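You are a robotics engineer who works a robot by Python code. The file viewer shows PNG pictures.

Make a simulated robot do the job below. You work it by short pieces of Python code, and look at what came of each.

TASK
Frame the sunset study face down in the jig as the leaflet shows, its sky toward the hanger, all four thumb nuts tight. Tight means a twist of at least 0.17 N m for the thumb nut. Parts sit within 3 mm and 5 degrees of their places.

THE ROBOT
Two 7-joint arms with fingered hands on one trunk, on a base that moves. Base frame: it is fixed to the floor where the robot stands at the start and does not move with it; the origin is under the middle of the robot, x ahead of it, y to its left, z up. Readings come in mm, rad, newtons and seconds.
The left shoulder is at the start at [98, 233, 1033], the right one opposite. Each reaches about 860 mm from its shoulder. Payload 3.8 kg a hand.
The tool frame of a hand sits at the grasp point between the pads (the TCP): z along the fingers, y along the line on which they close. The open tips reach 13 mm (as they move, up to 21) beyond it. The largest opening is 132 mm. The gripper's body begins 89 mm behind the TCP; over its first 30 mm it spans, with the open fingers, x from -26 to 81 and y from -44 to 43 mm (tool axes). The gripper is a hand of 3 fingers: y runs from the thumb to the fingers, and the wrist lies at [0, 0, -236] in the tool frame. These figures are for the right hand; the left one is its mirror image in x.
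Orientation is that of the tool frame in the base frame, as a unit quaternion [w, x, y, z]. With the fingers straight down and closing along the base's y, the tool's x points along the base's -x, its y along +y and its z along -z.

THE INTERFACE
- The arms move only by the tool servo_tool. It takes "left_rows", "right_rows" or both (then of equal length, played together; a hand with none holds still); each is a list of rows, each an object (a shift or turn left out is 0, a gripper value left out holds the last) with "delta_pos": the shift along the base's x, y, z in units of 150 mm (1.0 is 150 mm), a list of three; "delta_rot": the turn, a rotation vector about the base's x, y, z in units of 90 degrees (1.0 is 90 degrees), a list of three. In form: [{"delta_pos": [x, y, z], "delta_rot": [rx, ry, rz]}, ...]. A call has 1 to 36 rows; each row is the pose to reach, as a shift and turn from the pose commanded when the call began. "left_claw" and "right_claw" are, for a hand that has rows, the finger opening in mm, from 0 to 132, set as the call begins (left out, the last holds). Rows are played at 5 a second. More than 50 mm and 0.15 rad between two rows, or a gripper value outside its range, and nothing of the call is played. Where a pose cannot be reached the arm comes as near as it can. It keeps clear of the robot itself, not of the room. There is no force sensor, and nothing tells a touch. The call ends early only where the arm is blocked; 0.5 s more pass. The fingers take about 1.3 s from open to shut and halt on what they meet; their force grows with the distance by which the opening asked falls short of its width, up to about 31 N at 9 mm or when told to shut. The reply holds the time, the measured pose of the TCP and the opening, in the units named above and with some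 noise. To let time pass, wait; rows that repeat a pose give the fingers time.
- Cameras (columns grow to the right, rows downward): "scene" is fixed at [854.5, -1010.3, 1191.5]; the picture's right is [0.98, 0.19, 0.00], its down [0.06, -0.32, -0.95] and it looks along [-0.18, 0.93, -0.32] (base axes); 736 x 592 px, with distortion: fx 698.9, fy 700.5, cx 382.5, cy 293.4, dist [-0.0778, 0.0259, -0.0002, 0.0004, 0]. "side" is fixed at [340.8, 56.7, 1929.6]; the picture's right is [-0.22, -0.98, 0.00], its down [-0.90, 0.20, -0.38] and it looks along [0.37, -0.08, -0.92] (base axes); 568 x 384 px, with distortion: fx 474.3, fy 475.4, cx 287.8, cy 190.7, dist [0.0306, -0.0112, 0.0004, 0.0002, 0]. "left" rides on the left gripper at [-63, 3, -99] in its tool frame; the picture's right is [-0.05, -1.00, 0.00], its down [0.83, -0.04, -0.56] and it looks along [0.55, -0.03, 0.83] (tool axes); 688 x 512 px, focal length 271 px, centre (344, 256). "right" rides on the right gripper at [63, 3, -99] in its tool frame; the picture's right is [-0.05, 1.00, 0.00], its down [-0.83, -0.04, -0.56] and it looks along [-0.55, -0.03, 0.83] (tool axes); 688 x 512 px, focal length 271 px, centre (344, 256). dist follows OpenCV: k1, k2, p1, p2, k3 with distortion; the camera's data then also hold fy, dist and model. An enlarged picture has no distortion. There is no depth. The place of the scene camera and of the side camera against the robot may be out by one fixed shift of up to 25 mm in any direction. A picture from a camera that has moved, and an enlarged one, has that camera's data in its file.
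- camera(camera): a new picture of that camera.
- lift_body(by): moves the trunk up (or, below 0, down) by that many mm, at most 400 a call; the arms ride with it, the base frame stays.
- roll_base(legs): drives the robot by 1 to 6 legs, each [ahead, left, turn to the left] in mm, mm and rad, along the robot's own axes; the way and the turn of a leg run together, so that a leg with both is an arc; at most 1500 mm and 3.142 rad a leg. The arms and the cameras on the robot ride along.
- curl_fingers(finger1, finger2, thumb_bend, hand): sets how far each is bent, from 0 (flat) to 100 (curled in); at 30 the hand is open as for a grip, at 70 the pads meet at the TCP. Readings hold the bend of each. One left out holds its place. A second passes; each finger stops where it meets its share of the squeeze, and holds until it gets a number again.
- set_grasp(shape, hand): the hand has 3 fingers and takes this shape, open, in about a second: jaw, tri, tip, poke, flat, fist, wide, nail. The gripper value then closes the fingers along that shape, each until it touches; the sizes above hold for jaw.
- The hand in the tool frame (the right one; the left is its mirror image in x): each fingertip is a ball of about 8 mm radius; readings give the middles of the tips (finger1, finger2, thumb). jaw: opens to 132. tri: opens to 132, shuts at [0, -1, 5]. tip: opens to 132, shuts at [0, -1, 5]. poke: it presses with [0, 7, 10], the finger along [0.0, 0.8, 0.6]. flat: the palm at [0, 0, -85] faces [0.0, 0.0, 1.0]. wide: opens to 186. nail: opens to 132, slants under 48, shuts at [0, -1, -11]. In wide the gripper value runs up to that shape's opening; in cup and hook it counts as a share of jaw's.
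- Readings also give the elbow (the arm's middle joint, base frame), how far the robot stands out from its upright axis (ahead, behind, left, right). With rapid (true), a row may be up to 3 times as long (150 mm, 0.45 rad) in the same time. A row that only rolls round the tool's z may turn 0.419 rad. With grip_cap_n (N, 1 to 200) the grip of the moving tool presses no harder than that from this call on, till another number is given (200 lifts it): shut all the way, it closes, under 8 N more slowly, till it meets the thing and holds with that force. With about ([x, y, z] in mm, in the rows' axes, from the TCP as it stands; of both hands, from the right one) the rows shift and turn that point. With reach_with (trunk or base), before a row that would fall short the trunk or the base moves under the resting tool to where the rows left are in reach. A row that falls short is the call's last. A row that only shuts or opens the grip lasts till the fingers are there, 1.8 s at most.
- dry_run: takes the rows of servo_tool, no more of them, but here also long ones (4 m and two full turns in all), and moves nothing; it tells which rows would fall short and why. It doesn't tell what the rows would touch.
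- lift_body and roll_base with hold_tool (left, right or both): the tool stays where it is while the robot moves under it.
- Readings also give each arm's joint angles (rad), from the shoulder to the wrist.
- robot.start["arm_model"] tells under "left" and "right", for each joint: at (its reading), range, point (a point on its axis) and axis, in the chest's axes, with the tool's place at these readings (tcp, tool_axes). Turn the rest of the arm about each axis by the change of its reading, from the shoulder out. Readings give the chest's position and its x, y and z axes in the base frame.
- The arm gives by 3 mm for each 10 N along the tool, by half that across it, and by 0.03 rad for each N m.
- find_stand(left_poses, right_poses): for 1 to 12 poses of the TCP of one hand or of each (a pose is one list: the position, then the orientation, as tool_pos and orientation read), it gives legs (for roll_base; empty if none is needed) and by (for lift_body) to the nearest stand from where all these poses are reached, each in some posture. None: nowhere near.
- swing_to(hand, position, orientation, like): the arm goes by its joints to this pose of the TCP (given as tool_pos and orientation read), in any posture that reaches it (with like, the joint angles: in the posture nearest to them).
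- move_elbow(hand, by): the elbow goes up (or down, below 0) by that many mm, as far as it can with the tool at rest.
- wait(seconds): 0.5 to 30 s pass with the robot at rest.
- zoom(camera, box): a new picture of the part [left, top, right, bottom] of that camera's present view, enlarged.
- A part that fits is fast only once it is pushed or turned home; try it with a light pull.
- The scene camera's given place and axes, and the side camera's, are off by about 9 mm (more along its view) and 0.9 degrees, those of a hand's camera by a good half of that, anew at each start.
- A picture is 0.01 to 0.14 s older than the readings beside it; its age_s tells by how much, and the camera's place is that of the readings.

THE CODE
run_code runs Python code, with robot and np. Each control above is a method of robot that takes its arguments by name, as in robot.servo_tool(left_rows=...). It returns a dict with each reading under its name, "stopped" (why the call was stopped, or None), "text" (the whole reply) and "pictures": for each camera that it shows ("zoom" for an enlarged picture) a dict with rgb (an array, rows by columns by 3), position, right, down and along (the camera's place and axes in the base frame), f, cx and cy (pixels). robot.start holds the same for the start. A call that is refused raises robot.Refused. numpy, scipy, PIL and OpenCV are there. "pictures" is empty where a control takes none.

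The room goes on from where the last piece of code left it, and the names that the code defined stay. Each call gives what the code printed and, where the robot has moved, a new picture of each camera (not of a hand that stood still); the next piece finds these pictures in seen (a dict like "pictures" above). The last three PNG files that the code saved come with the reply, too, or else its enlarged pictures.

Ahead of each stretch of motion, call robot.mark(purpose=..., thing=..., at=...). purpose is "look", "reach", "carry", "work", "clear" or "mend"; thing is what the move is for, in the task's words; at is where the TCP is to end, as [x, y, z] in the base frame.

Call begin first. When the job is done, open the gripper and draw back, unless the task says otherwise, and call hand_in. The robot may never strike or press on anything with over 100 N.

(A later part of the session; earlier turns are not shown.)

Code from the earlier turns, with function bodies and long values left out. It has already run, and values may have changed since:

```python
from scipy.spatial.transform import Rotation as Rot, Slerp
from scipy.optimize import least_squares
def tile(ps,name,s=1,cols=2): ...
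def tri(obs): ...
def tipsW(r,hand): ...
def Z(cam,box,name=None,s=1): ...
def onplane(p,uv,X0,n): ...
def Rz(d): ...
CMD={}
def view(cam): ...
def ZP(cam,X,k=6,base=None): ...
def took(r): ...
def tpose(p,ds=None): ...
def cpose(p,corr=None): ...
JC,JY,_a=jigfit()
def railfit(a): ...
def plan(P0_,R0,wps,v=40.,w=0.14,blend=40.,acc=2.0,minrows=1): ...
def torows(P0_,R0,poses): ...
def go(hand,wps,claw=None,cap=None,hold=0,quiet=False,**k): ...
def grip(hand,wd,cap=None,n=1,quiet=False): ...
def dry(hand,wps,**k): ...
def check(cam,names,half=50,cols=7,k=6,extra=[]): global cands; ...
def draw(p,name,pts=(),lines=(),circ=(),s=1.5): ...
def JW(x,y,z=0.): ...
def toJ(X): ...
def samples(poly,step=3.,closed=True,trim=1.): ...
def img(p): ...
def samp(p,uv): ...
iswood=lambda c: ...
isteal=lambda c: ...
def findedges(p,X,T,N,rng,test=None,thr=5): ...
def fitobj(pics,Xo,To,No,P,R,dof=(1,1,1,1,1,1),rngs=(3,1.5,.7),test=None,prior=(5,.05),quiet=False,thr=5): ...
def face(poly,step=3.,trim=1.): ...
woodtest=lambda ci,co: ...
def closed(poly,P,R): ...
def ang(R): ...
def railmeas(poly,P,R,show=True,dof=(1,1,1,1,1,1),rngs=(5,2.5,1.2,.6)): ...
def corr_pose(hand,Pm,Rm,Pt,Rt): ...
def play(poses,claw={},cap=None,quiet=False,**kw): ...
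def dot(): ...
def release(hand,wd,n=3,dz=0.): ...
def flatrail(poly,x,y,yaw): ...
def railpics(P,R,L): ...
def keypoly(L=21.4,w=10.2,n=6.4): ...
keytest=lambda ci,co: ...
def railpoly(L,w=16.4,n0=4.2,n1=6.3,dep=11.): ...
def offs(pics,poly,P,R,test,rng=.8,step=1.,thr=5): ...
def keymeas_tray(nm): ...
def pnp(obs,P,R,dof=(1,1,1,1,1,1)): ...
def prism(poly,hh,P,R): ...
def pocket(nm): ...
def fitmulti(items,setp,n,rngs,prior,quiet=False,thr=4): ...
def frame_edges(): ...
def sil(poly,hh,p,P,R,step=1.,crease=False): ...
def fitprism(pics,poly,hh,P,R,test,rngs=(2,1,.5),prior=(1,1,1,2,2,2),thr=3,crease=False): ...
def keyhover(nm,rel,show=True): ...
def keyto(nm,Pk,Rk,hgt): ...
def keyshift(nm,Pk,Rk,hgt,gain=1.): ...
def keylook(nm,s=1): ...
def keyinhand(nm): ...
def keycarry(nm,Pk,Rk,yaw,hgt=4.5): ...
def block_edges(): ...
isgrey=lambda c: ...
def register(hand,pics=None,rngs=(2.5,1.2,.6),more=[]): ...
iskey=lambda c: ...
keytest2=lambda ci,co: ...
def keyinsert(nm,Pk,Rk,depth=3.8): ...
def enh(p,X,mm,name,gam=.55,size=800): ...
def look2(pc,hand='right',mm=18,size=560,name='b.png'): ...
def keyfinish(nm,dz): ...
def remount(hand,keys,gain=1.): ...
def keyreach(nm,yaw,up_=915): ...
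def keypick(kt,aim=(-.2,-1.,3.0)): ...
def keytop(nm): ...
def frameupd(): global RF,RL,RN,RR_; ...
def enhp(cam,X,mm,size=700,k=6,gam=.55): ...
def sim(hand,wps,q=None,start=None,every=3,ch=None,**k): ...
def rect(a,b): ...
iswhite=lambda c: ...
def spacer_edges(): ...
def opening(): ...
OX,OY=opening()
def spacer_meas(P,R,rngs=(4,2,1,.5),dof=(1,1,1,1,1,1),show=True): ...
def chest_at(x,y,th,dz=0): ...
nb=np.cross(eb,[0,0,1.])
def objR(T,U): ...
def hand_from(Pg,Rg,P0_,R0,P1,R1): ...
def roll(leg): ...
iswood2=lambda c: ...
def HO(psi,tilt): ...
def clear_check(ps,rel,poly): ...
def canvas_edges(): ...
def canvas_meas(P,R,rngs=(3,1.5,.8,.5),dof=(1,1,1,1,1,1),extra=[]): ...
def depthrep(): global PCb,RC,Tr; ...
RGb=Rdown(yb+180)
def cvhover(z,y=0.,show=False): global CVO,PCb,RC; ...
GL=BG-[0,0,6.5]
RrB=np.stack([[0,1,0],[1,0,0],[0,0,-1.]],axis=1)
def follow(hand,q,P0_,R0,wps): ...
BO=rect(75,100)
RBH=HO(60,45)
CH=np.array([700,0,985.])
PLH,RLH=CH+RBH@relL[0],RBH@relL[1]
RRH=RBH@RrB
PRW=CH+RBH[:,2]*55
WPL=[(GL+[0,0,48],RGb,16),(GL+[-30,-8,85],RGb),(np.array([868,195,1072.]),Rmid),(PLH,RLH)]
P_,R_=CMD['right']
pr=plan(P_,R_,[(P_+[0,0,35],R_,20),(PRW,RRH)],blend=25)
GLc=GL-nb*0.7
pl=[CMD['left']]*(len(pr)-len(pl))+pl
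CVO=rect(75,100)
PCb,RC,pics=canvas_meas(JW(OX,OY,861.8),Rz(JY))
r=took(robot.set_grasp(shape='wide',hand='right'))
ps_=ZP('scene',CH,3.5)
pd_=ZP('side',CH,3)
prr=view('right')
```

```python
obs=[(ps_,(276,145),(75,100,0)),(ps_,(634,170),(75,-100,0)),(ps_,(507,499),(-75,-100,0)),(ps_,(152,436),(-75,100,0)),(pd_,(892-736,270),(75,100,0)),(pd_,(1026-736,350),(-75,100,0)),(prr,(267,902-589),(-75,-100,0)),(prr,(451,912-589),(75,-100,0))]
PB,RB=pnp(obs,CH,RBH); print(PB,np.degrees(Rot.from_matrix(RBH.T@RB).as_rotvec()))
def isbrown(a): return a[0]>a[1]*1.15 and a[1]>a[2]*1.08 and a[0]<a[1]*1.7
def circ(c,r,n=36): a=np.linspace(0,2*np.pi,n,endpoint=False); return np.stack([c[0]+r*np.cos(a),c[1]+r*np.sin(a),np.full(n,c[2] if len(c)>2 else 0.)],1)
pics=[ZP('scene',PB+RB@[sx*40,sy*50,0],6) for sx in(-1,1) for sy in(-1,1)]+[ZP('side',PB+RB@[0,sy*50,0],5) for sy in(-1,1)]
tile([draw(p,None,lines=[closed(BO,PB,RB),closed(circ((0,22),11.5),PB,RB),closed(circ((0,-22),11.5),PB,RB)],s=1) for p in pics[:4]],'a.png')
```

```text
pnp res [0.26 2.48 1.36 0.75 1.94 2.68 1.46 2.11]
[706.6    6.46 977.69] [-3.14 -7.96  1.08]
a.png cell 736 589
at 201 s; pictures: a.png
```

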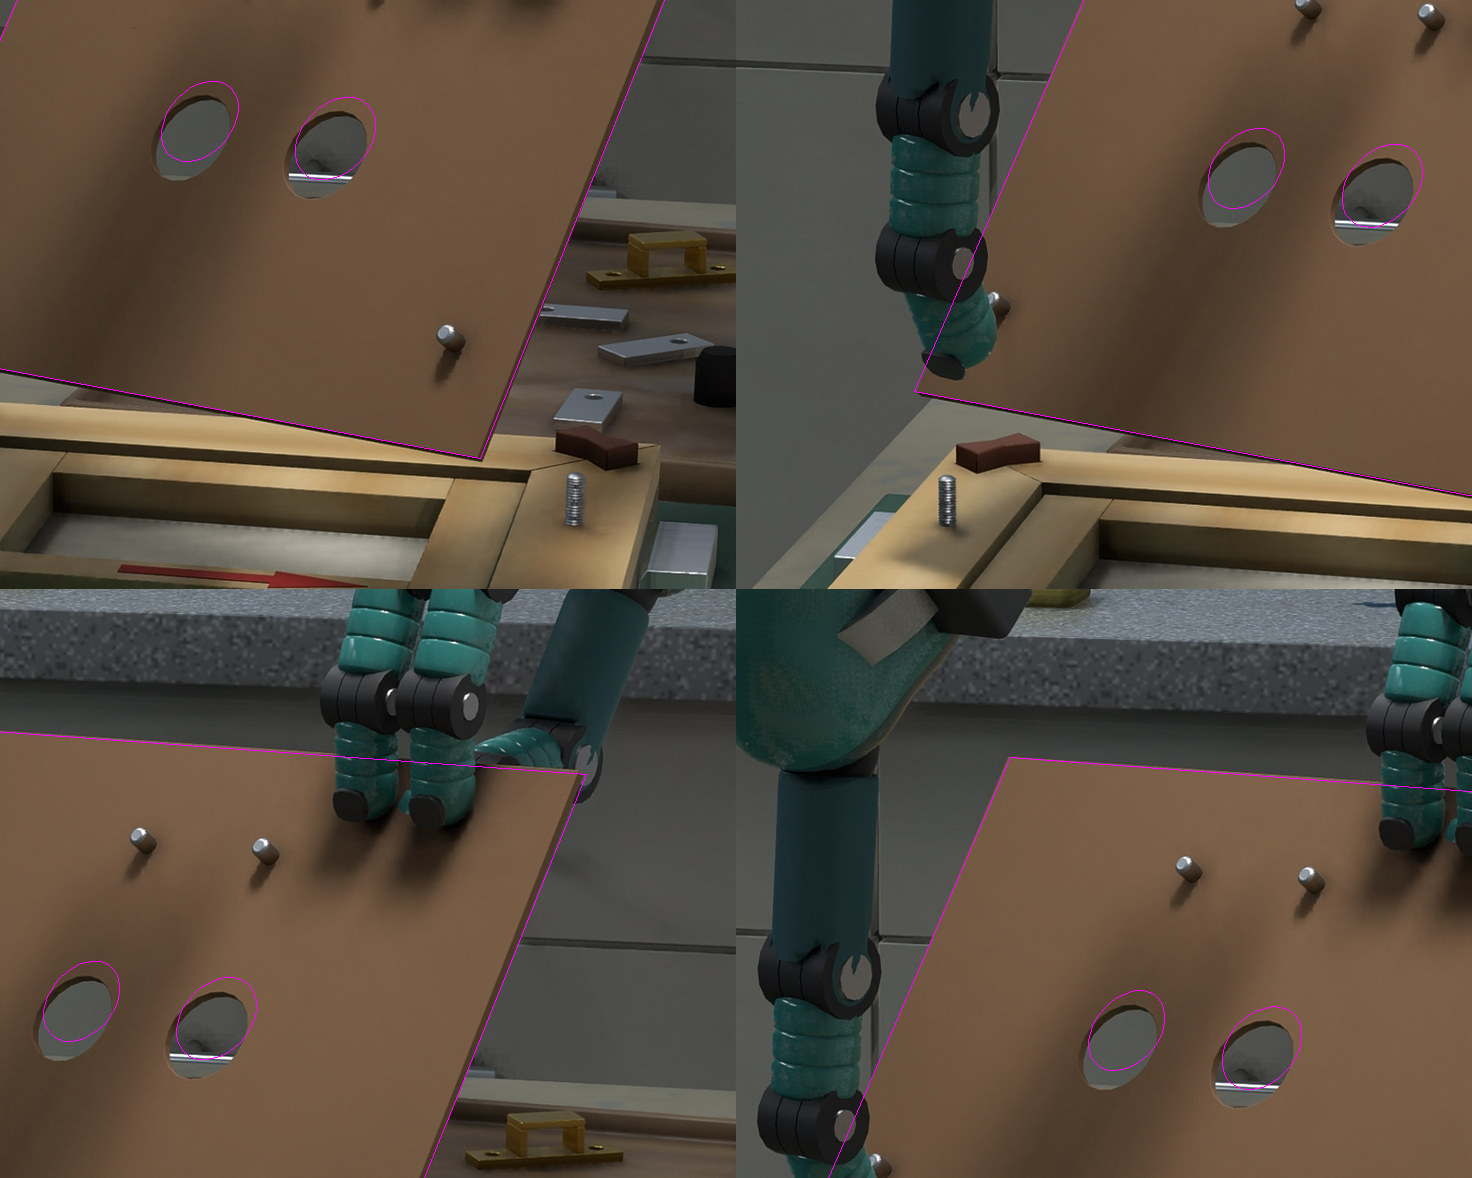

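```python
def btest(a,b): return isbrown(a) and np.abs(a-b).sum()>20 and not isteal(b)
def board_meas(P,R,rngs=(3,1.5,.7),extra=[],test=btest):
    pics=[ZP('scene',P+R@[sx*40,sy*50,0],6) for sx in(-1,1) for sy in(-1,1)]+[ZP('side',P+R@[sx*35,sy*50,0],5) for sx in(-1,1) for sy in(-1,1)]+extra
    P,R=fitprism(pics,BO,3,P,R,test,rngs=rngs,prior=(5,5,5,5,5,5)); return P,R,pics
PB,RB,pics=board_meas(PB,RB); print(PB,np.degrees(Rot.from_matrix(RBH.T@RB).as_rotvec()))
print(offs(pics,BO,PB,RB,btest,rng=1.5,step=4))
tile([draw(p,None,lines=prism(BO,3,PB,RB),s=1) for p in (pics[0],pics[3],pics[5],pics[7])],'a.png')
# pins (top centres) from scene & right cam
prz=view('right')
for nm,a,b in [('h+',(377,208),(429,164)),('h-',(449,214),(422,231)),('b-',(488,430),(293,300))]:
    X,e=tri([(ps_,a),(prz,b)]); print(nm,(X-PB)@RB,e)
```

```text
fit scene:279/0.11 scene:262/0.12 scene:242/0.19 scene:233/0.12 side:312/0.07 side:342/0.12 side:280/0.06 side:343/0.11 x [-0.86  0.87  0.2   0.99 -1.35 -0.73]
[705.72   7.33 977.87] [-3.72 -8.83  1.08]
[-0.02  0.03 -0.2  -0.13]
a.png cell 736 589
h+ [45.18 21.31  3.81] [0.45 0.45]
h- [ 45.06 -18.92   3.9 ] [0.59 0.59]
b- [-48.39 -80.8    3.47] [0.65 0.65]
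at 201 s; pictures: a.png
```

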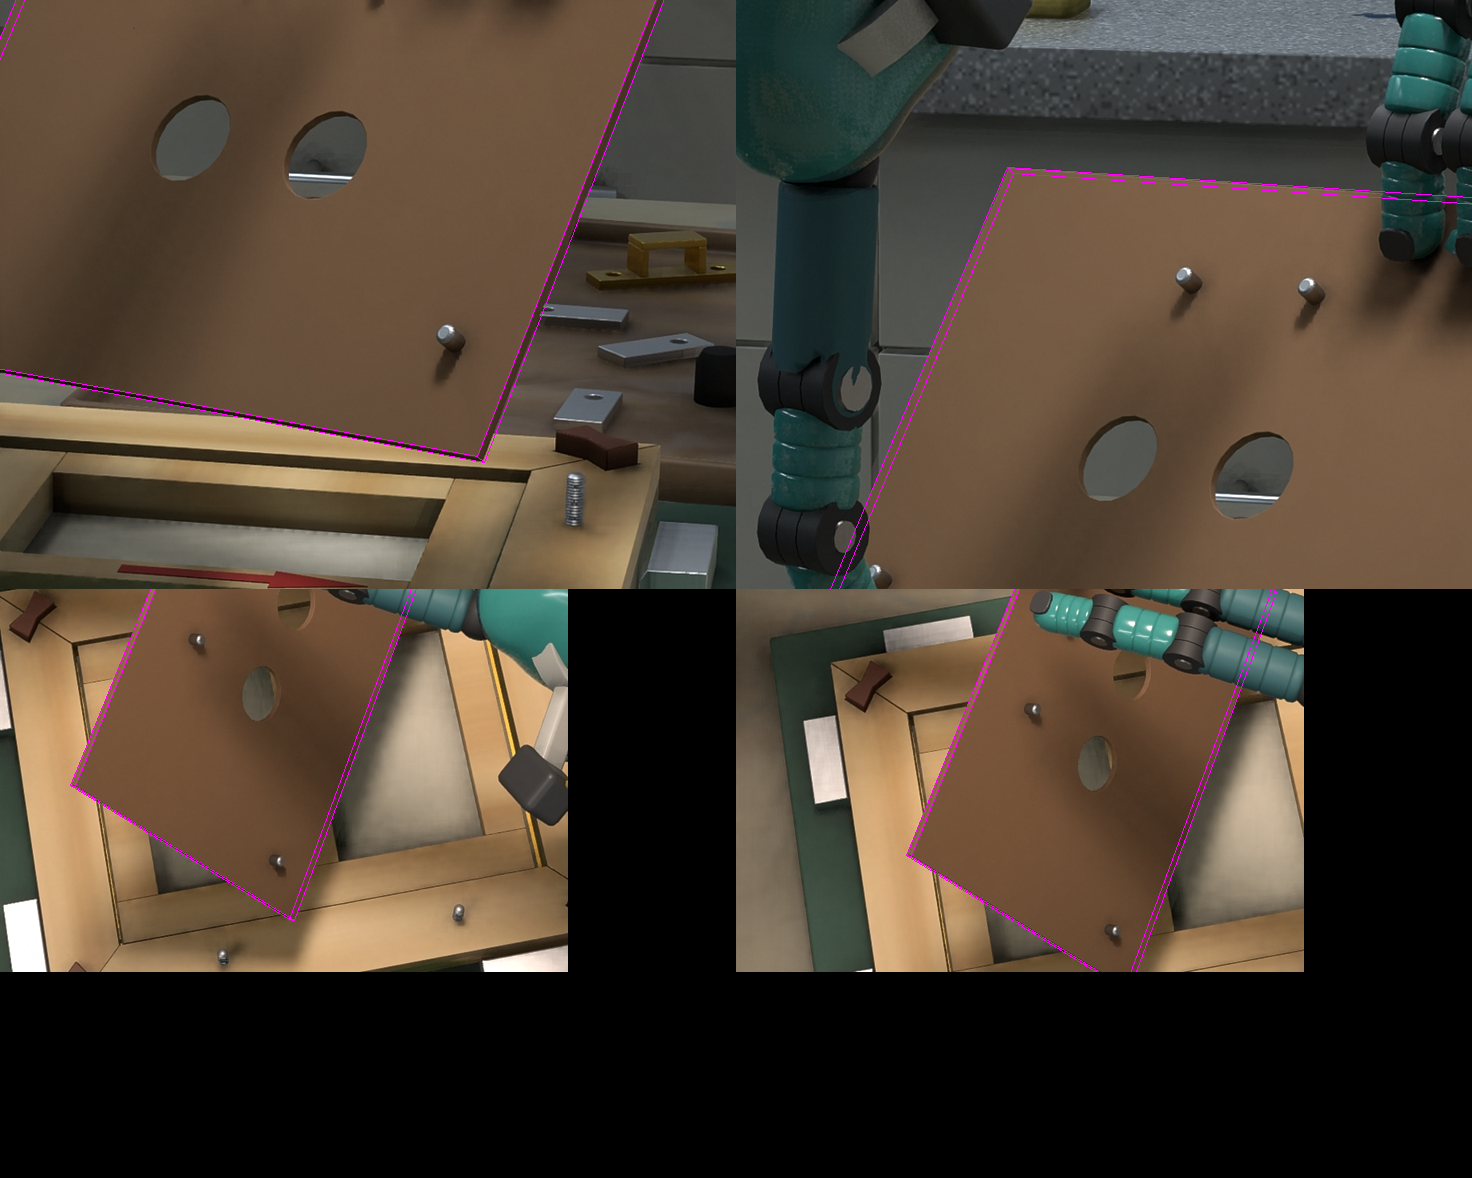

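```python
def fitcirc(p,c,r,P,R,rng=3,test=None,arc=None):
    c=np.array(c,float)
    for it,g in enumerate((rng,1.2,.7)):
        a=np.linspace(0,2*np.pi,48,endpoint=False) if arc is None else np.radians(np.linspace(*arc,36))
        N=np.stack([np.cos(a),np.sin(a),0*a],1); X=c+N*r; T=np.cross([0,0,1],N)
        E=findedges(p,P+X@R.T,T@R.T,-N@R.T,g,test,4)
        Q=np.array([(onplane(p,e[1],P+R@c,R[:,2])-P)@R for e in E])
        s=least_squares(lambda x:(np.hypot(Q[:,0]-x[0],Q[:,1]-x[1])-x[2])/.15,[c[0],c[1],r],loss='cauchy'); c[:2]=s.x[:2]; r=s.x[2]
    return c,r,len(Q),np.median(np.abs(s.fun))*.15
p=ZP('scene',PB,8)
for y in (22,-22): print(fitcirc(p,(-5,y,0),12,PB,RB))
p2=ZP('right',PB,2.5)
for y in (22,-22): print(fitcirc(p2,(-5,y,0),12,PB,RB))
tile([draw(q,None,lines=[closed(circ((-5,y),12),PB,RB) for y in(22,-22)],s=1) for q in(p,p2)],'a.png')
```

```text
(array([-5.72, 20.8 ,  0.  ]), np.float64(11.004227030066266), 46, np.float64(0.20130522772004067))
(array([ -5.05, -22.19,   0.  ]), np.float64(12.020934646398084), 48, np.float64(0.05255037147541675))
(array([-5.13, 23.44,  0.  ]), np.float64(11.680696199746517), 47, np.float64(0.07150084063361106))
(array([ -5.2 , -20.36,   0.  ]), np.float64(11.503171989341004), 48, np.float64(0.1192231226014302))
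a.png cell 736 589
at 201 s; pictures: a.png
```

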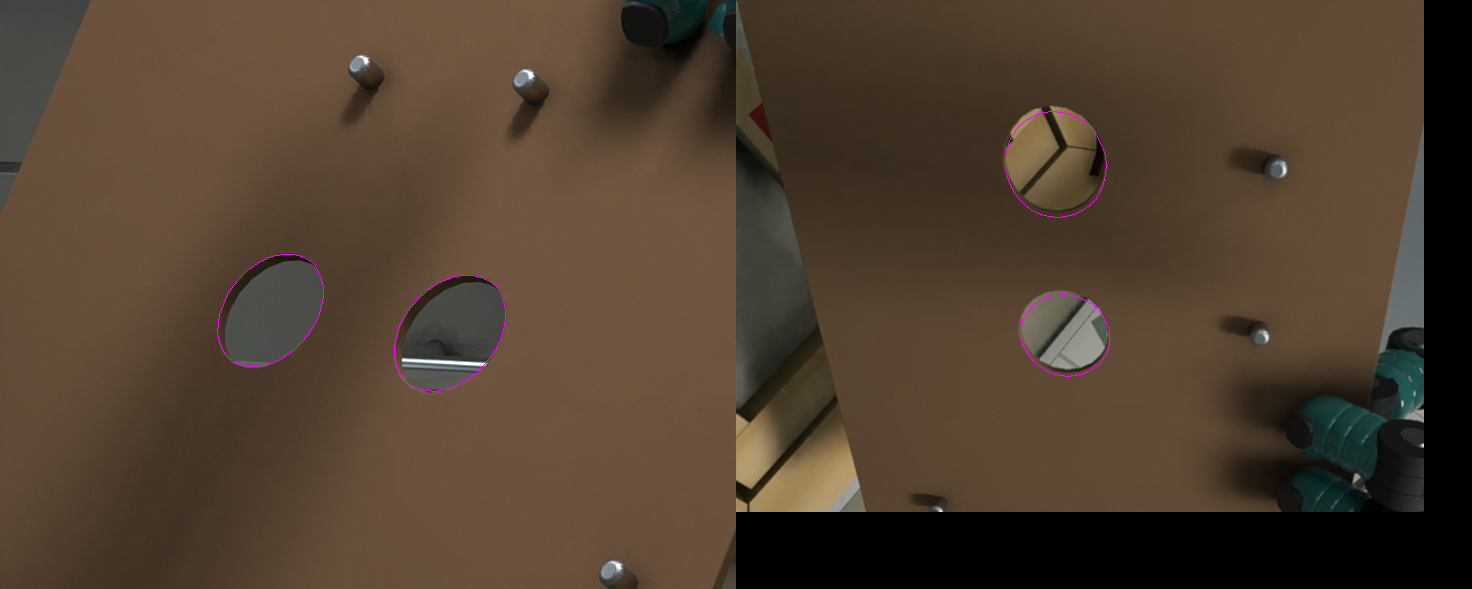

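```python
Pg=PB+RB@[41.5,21.5,19]; Rg=RB@RrB
robot.mark(purpose='reach',thing='backboard',at=(PB+RB@[41.5,22,1.3]).tolist())
r=go('right',[(Pg,Rg)],claw=77,v=12,minrows=6)
print(r['right_fingertips'],r['right_bend'])
PB,RB,pics=board_meas(PB,RB); print(PB,np.degrees(Rot.from_matrix(RBH.T@RB).as_rotvec()))
print((tipsW(r,'right')-PB)@RB)
p=ZP('scene',PB+RB@[35,22,0],6); p2=view('right'); p3=ZP('side',PB+RB@[35,22,0],5)
print(fitcirc(ZP('right',PB,2.5),(-5,-22,0),12,PB,RB))
tile([draw(q,None,lines=[closed(circ((-5,y),12),PB,RB) for y in(22,-22)]+[closed(BO,PB,RB)],s=1) for q in(p,p3)],'a.png')
```

```text
t=203.2 right P=[ 689.6   28.3 1020.3] yaw=62.63 z=[0.455, 0.669, -0.587] w=81.3 stop=None err=[-0.65  0.5  -1.01] rerr=[ 0.03 -0.08  0.26]
[[11.7, 45.5, 5.2], [-11.7, 46.2, 5.2], [0.7, -53.1, 3.5]] [47.0, 47.0, 44.0]
fit scene:275/0.09 scene:257/0.15 scene:242/0.18 scene:213/0.14 side:248/0.08 side:293/0.10 side:237/0.08 side:295/0.10 x [ 0.05  0.36  0.1  -0.06 -0.11 -0.11]
[705.77   7.68 977.97] [-3.81 -8.83  1.09]
[[ 85.97  34.05  13.53]
 [ 86.74  10.65  13.42]
 [-12.6   22.74  15.03]]
(array([ -4.57, -20.1 ,   0.  ]), np.float64(10.782646212613598), 48, np.float64(0.16374417510369987))
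a.png cell 736 589
at 203 s; pictures: scene, right, side, a.png
```

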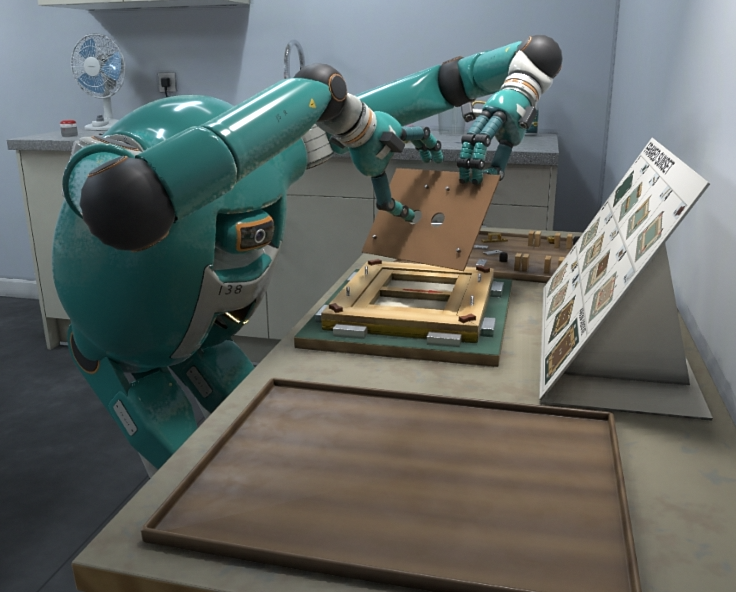

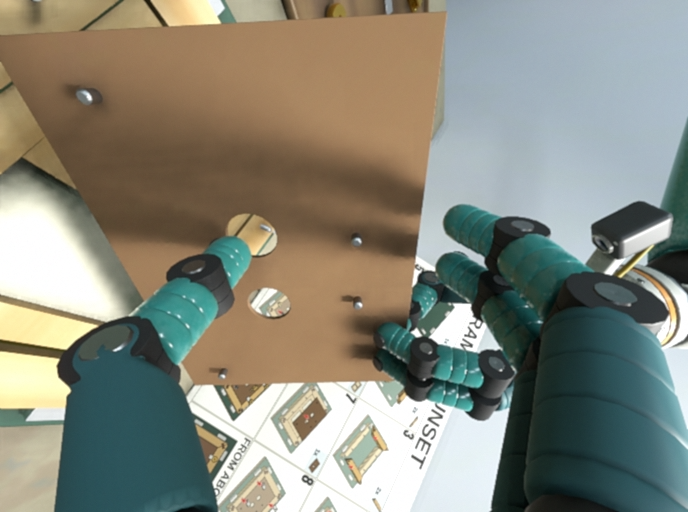

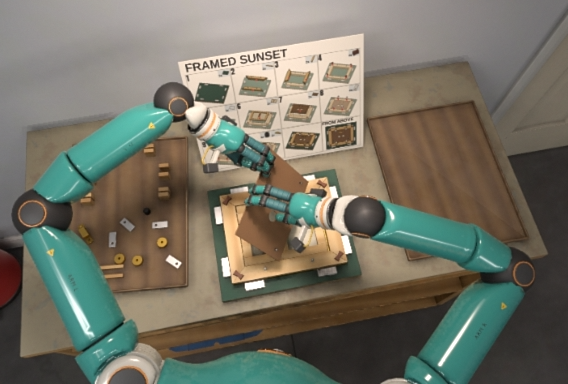

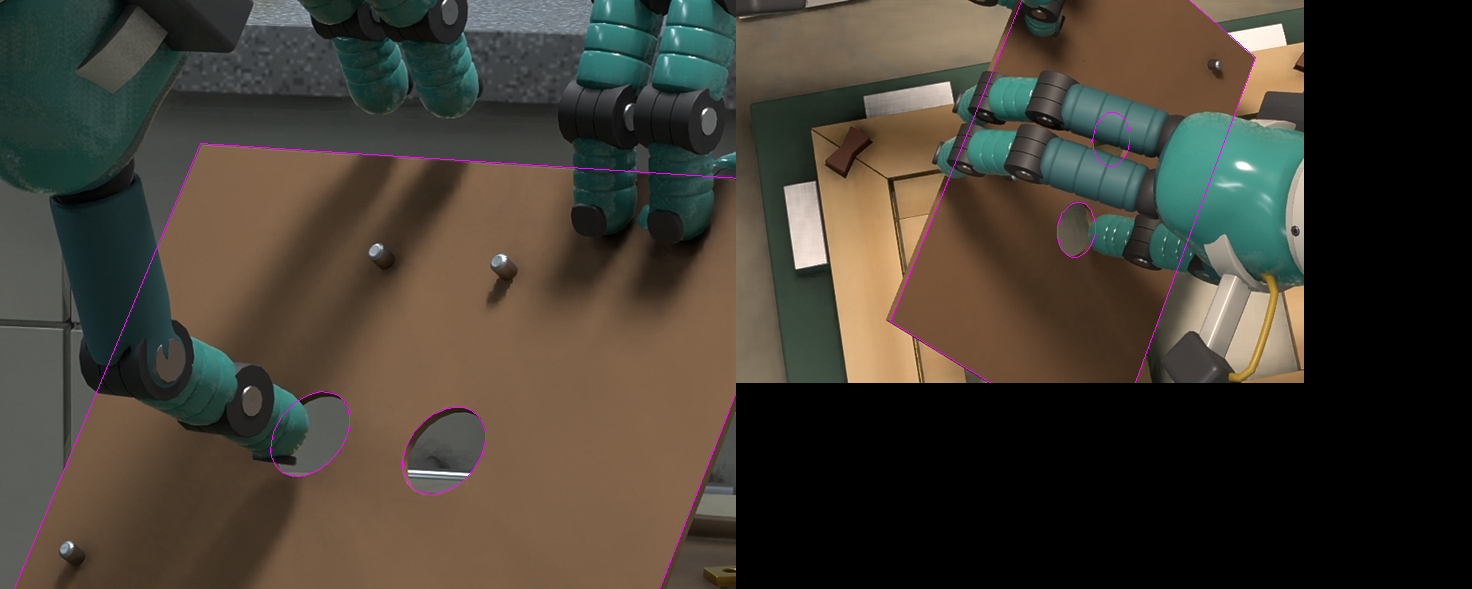

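```python
r=robot.camera(camera='right'); print(r['text'][:900])
```

```text
taken
at 203 s; pictures: none, as the robot has not moved
```

```python
p=view('right'); Pq,Rq=tpose(p)
def ballring(p,X,r=8):
    o=cpose(p)[0]; d=(X-o)/np.linalg.norm(X-o); u=np.cross(d,[0,0,1.]); u/=np.linalg.norm(u); v=np.cross(d,u); a=np.linspace(0,2*np.pi,37)
    return X+r*(np.cos(a)[:,None]*u+np.sin(a)[:,None]*v)
pz=ZP('right',Pq+Rq@[0,-47,4],4); pz2=ZP('right',Pq+Rq@[0,47,4],4); pz3=ZP('scene',Pq+Rq@[0,-47,4],10)
tile([draw(q,None,lines=[ballring(q,Pq+Rq@np.array(t)) for t in ((0.7,-53.1,3.5),(0.7,-47,3.5),(11.7,45.5,5.2),(-11.7,46,5.2))],s=1) for q in (pz,pz2,pz3)],'a.png')
```

```text
a.png cell 736 589
at 203 s; pictures: a.png
```

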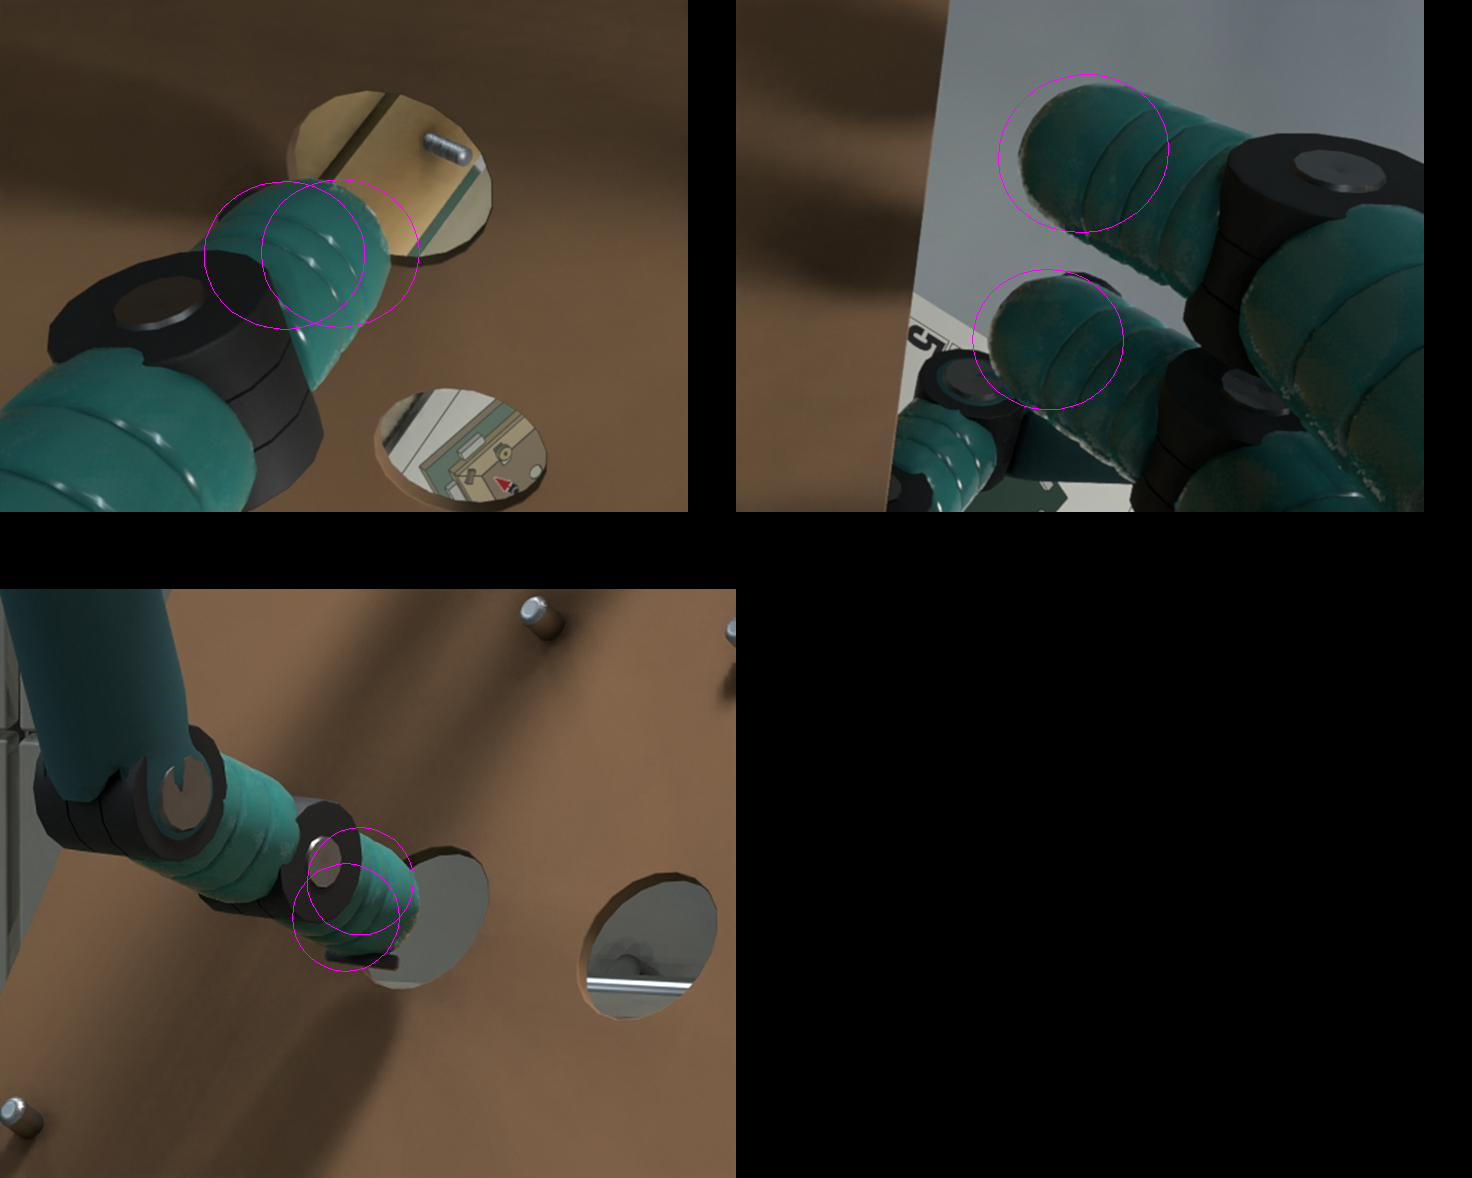

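```python
rp=[Z('right',[0,0,344,256]),Z('right',[344,0,688,256]),Z('right',[0,256,344,512]),Z('right',[172,150,516,406])]
Pb2,Rb2=fitprism(rp,BO,3,PB,RB,btest,rngs=(3,1.5,.7),prior=(5,5,5,1,1,1))
print('seen minus true (board axes)',(Pb2-PB)@RB,np.degrees(Rot.from_matrix(RB.T@Rb2).as_rotvec()))
print('TCP in board',(Pq-Pb2)@Rb2,'cmd',(CMD['right'][0]-PB)@RB)
```

```text
fit right:185/0.04 right:122/0.05 right:157/0.05 right:257/0.05 x [-0.85  0.31 -0.59 -0.14  0.01 -0.04]
seen minus true (board axes) [-0.55  0.92 -0.16] [-0.03  0.07  0.02]
TCP in board [40.93 21.12 18.62] cmd [41.23 21.31 19.24]
at 203 s; pictures: 1309_zoom.png, 1310_zoom.png, 1311_zoom.png
```

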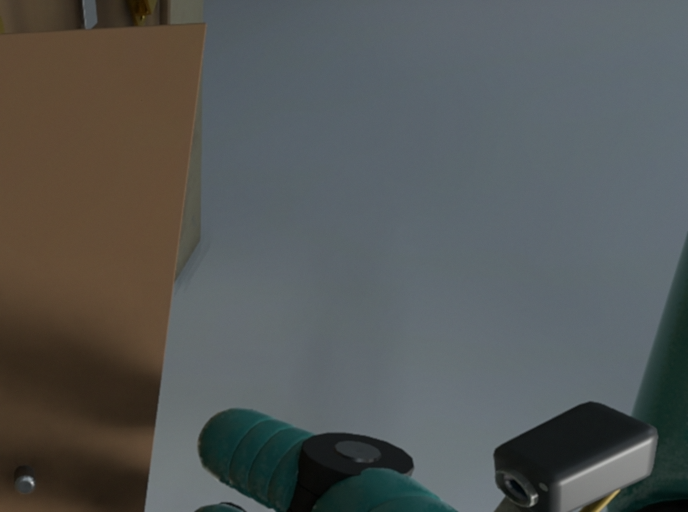

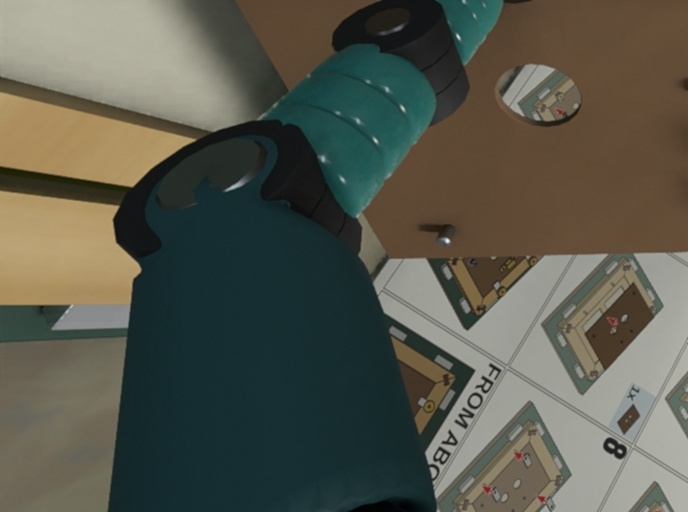

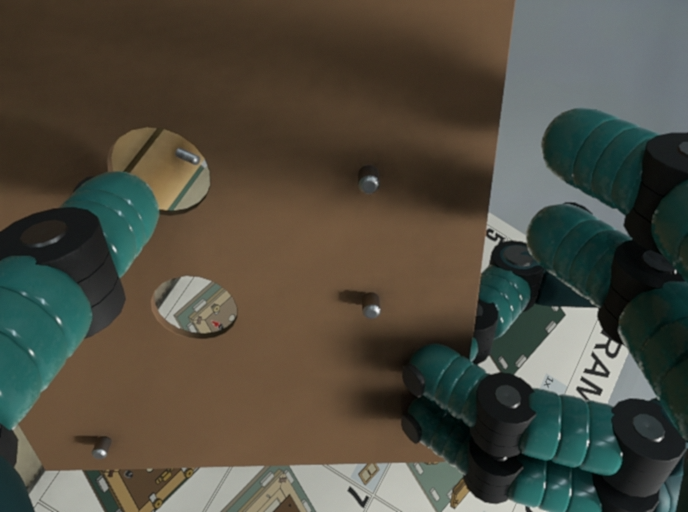

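```python
d=np.array([42.8,21.6,1.2])-(Pq-Pb2)@Rb2
P_,R_=CMD['right']
r=go('right',[(P_+RB@[d[0],d[1],-5],R_),(P_+RB@d,R_)],v=6,blend=3)
print(r['right_fingertips'],r['right_bend'])
PB,RB,pics=board_meas(PB,RB); print(PB,np.degrees(Rot.from_matrix(RBH.T@RB).as_rotvec()))
print((tipsW(r,'right')-PB)@RB)
tile([ZP('scene',PB+RB@[35,22,0],7),ZP('right',PB+RB@[40,22,0],2)],'a.png')
```

```text
t=204.5 right P=[ 697.    39.6 1011.8] yaw=62.63 z=[0.455, 0.669, -0.587] w=76.6 stop=None err=[-1.35 -1.03 -0.75] rerr=[ 0.03 -0.08  0.26]
[[11.7, 45.5, 5.2], [-11.7, 46.2, 5.2], [-0.4, -47.9, 3.9]] [47.0, 47.0, 47.0]
fit scene:272/0.11 scene:274/0.17 scene:242/0.15 scene:213/0.16 side:237/0.09 side:266/0.11 side:230/0.09 side:264/0.13 x [ 0.03  0.09 -0.03  0.01 -0.03 -0.  ]
[705.8    7.78 977.94] [-3.83 -8.84  1.1 ]
[[87.03 34.25 -2.31]
 [87.8  10.86 -2.43]
 [-6.33 21.89 -1.19]]
a.png cell 736 589
at 204 s; pictures: scene, right, side, a.png
```

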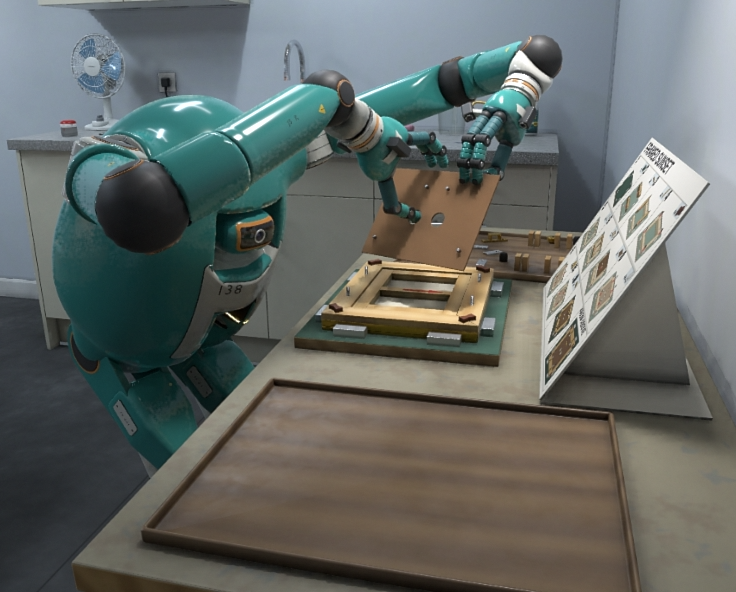

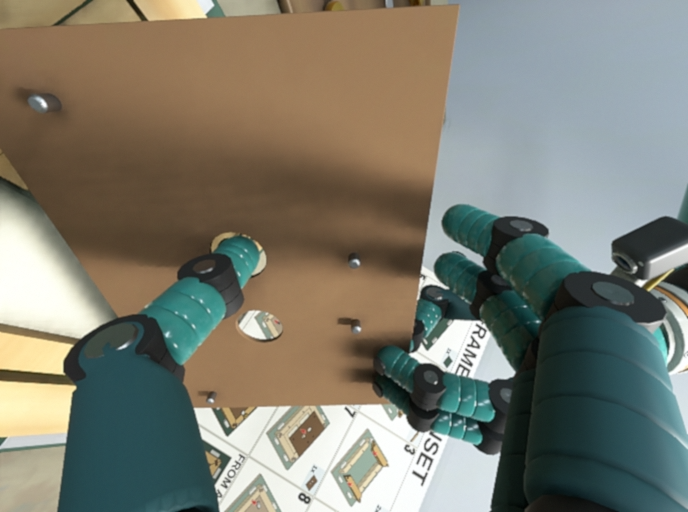

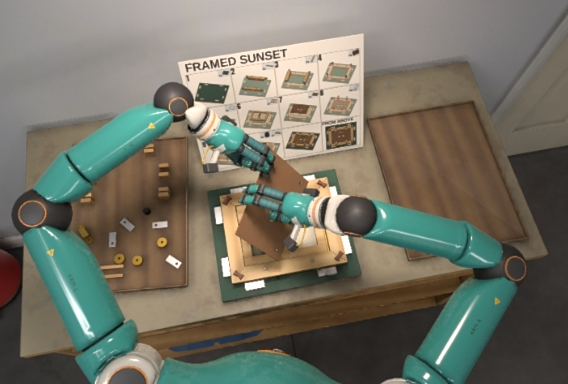

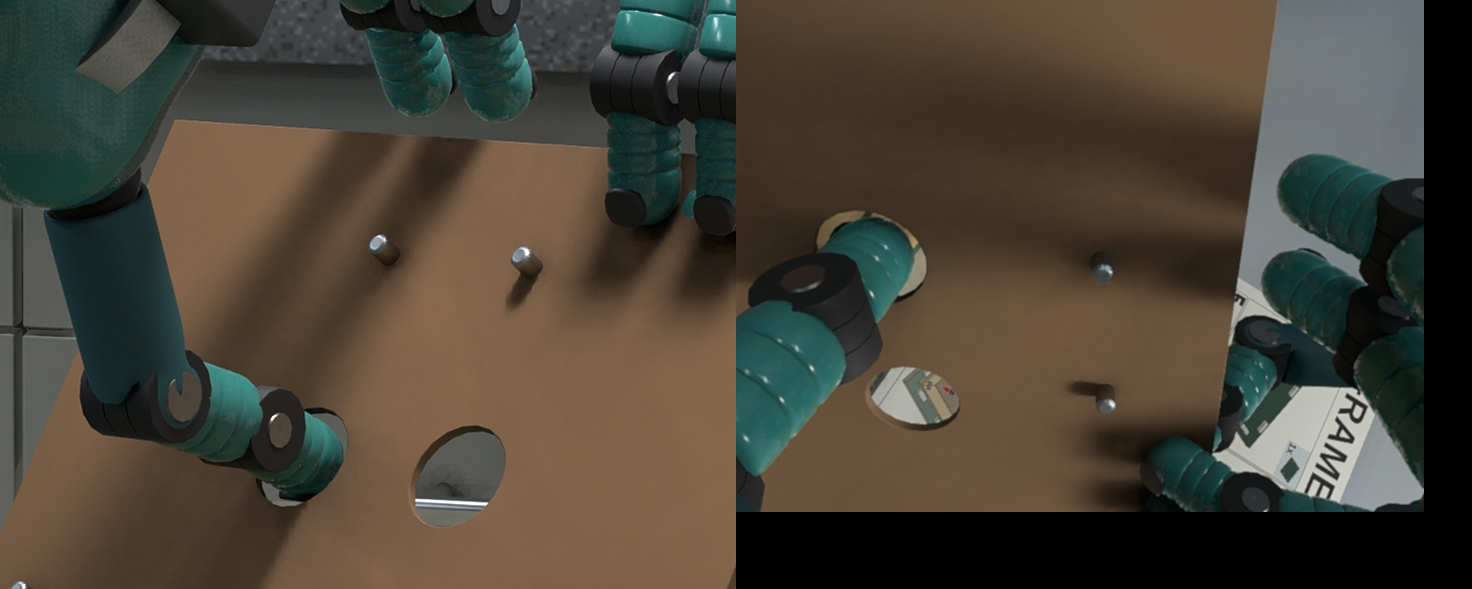

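```python
def tcp_in_board(hand='right'):
    rp=[Z(hand,[0,0,344,256]),Z(hand,[344,0,688,256]),Z(hand,[0,256,344,512]),Z(hand,[172,150,516,406])]
    Pq,Rq=tpose(rp[0]); Pb2,Rb2=fitprism(rp,BO,3,PB,RB,btest,rngs=(3,1.5,.7),prior=(5,5,5,1,1,1)); return (Pq-Pb2)@Rb2,Rb2.T@Rq
t_,Rt_=tcp_in_board(); print(t_)
d=np.array([42.0,22.2,0.6])-t_; d=np.clip(d,-2,2); print(d)
P_,R_=CMD['right']
r=play({'right':[(P_+RB@d,R_)]*6},{'right':0},10)
print(r['right_fingertips'],r['right_bend'])
PB,RB,pics=board_meas(PB,RB); print(PB,np.degrees(Rot.from_matrix(RBH.T@RB).as_rotvec()),offs(pics,BO,PB,RB,btest,rng=2,step=4))
print((tipsW(r,'right')-PB)@RB, tcp_in_board()[0])
tile([ZP('scene',PB+RB@[35,22,0],7),ZP('right',PB+RB@[40,22,0],2)],'a.png')
```

```text
fit right:132/0.03 right:104/0.04 right:140/0.05 right:97/0.03 x [-0.96 -0.01 -0.24 -0.08  0.13 -0.07]
[42.49 22.05  2.59]
[-0.49  0.15 -1.99]
t=206.1 right P=[ 697.4   41.5 1009.5] yaw=62.43 z=[0.454, 0.668, -0.59] w=51.3 stop=None err=[-1.6  -0.27 -1.47] rerr=[-0.07  0.12  0.22]
[[11.9, 29.8, 3.9], [-12.3, 32.6, 5.6], [0.9, -36.5, 3.9]] [57.0, 56.0, 53.0]
fit scene:160/0.05 scene:199/0.04 scene:30/0.36 scene:43/0.17 side:49/0.53 side:104/0.56 side:49/0.48 side:96/0.51 x [-0.78 -2.58  2.33  2.3   5.67 -3.02]
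[705.04   5.2  980.29] [-2.87 -8.24 -2.65] [ 0.4   0.   -0.82 -0.18]
fit right:5/0.03 right:9/0.33 right:1/0.00 x [-1.88 -1.15  2.34  3.31 -0.13 -0.21]
[[67.81 40.5  -6.96]
 [72.25 16.53 -8.47]
 [ 2.4  25.08 -7.54]] [38.12 25.32 -7.88]
a.png cell 736 589
at 206 s; pictures: scene, right, side, a.png
```

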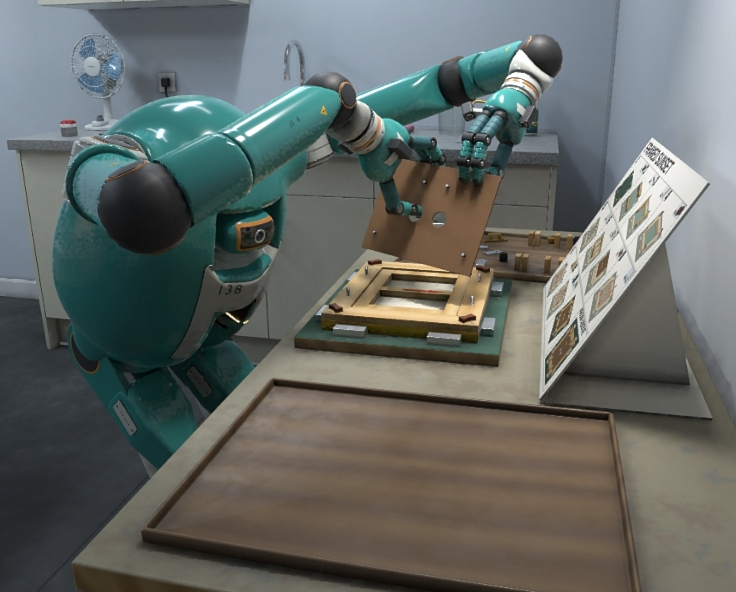

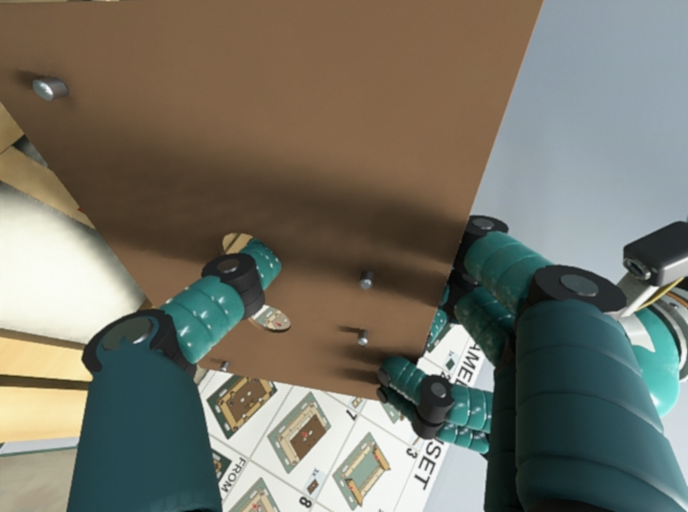

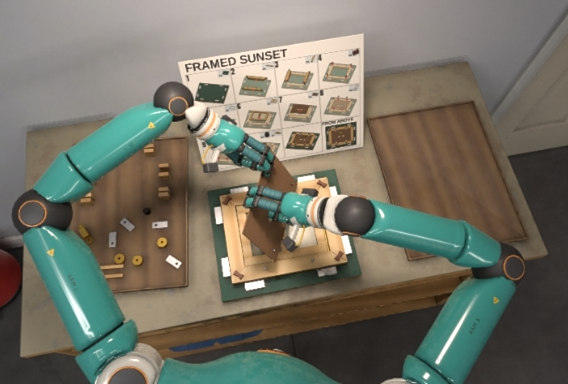

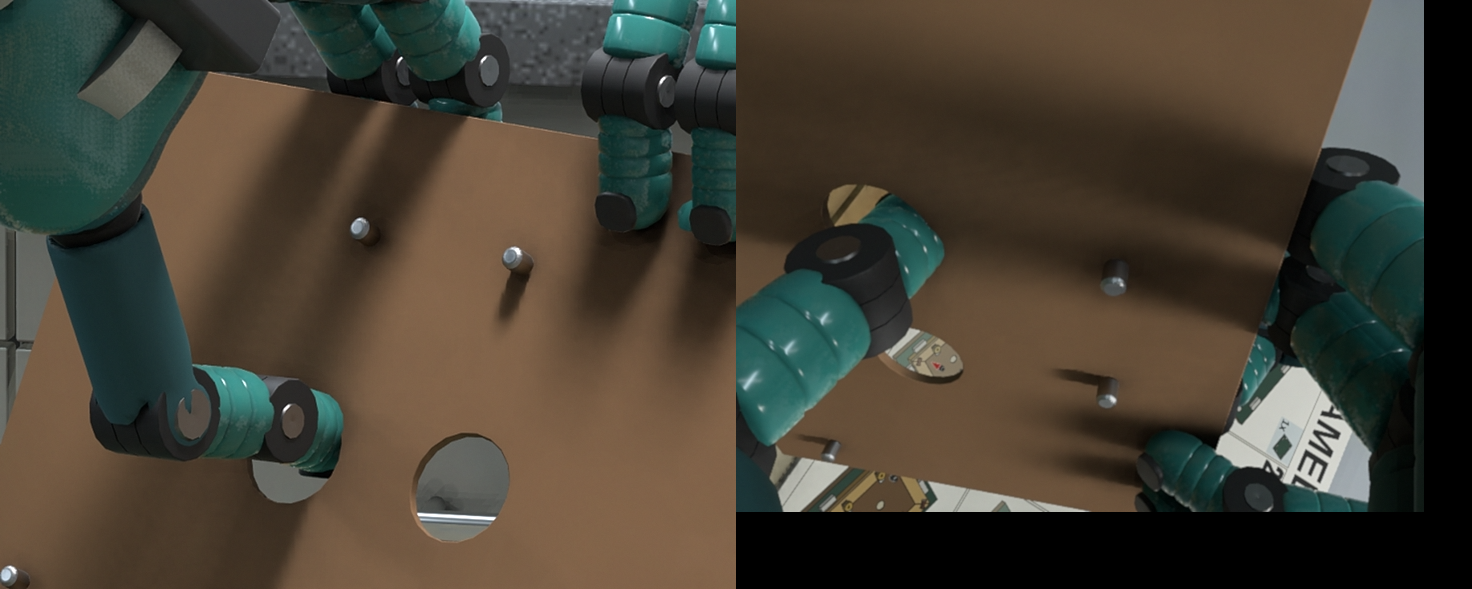

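```python
ps_=ZP('scene',CH,3.5); pd_=ZP('side',CH,3); prr=view('right'); pl_=view('left')
tile([ps_,pd_,prr,pl_],'a.png')
```

```text
a.png cell 736 589
at 206 s; pictures: a.png
```

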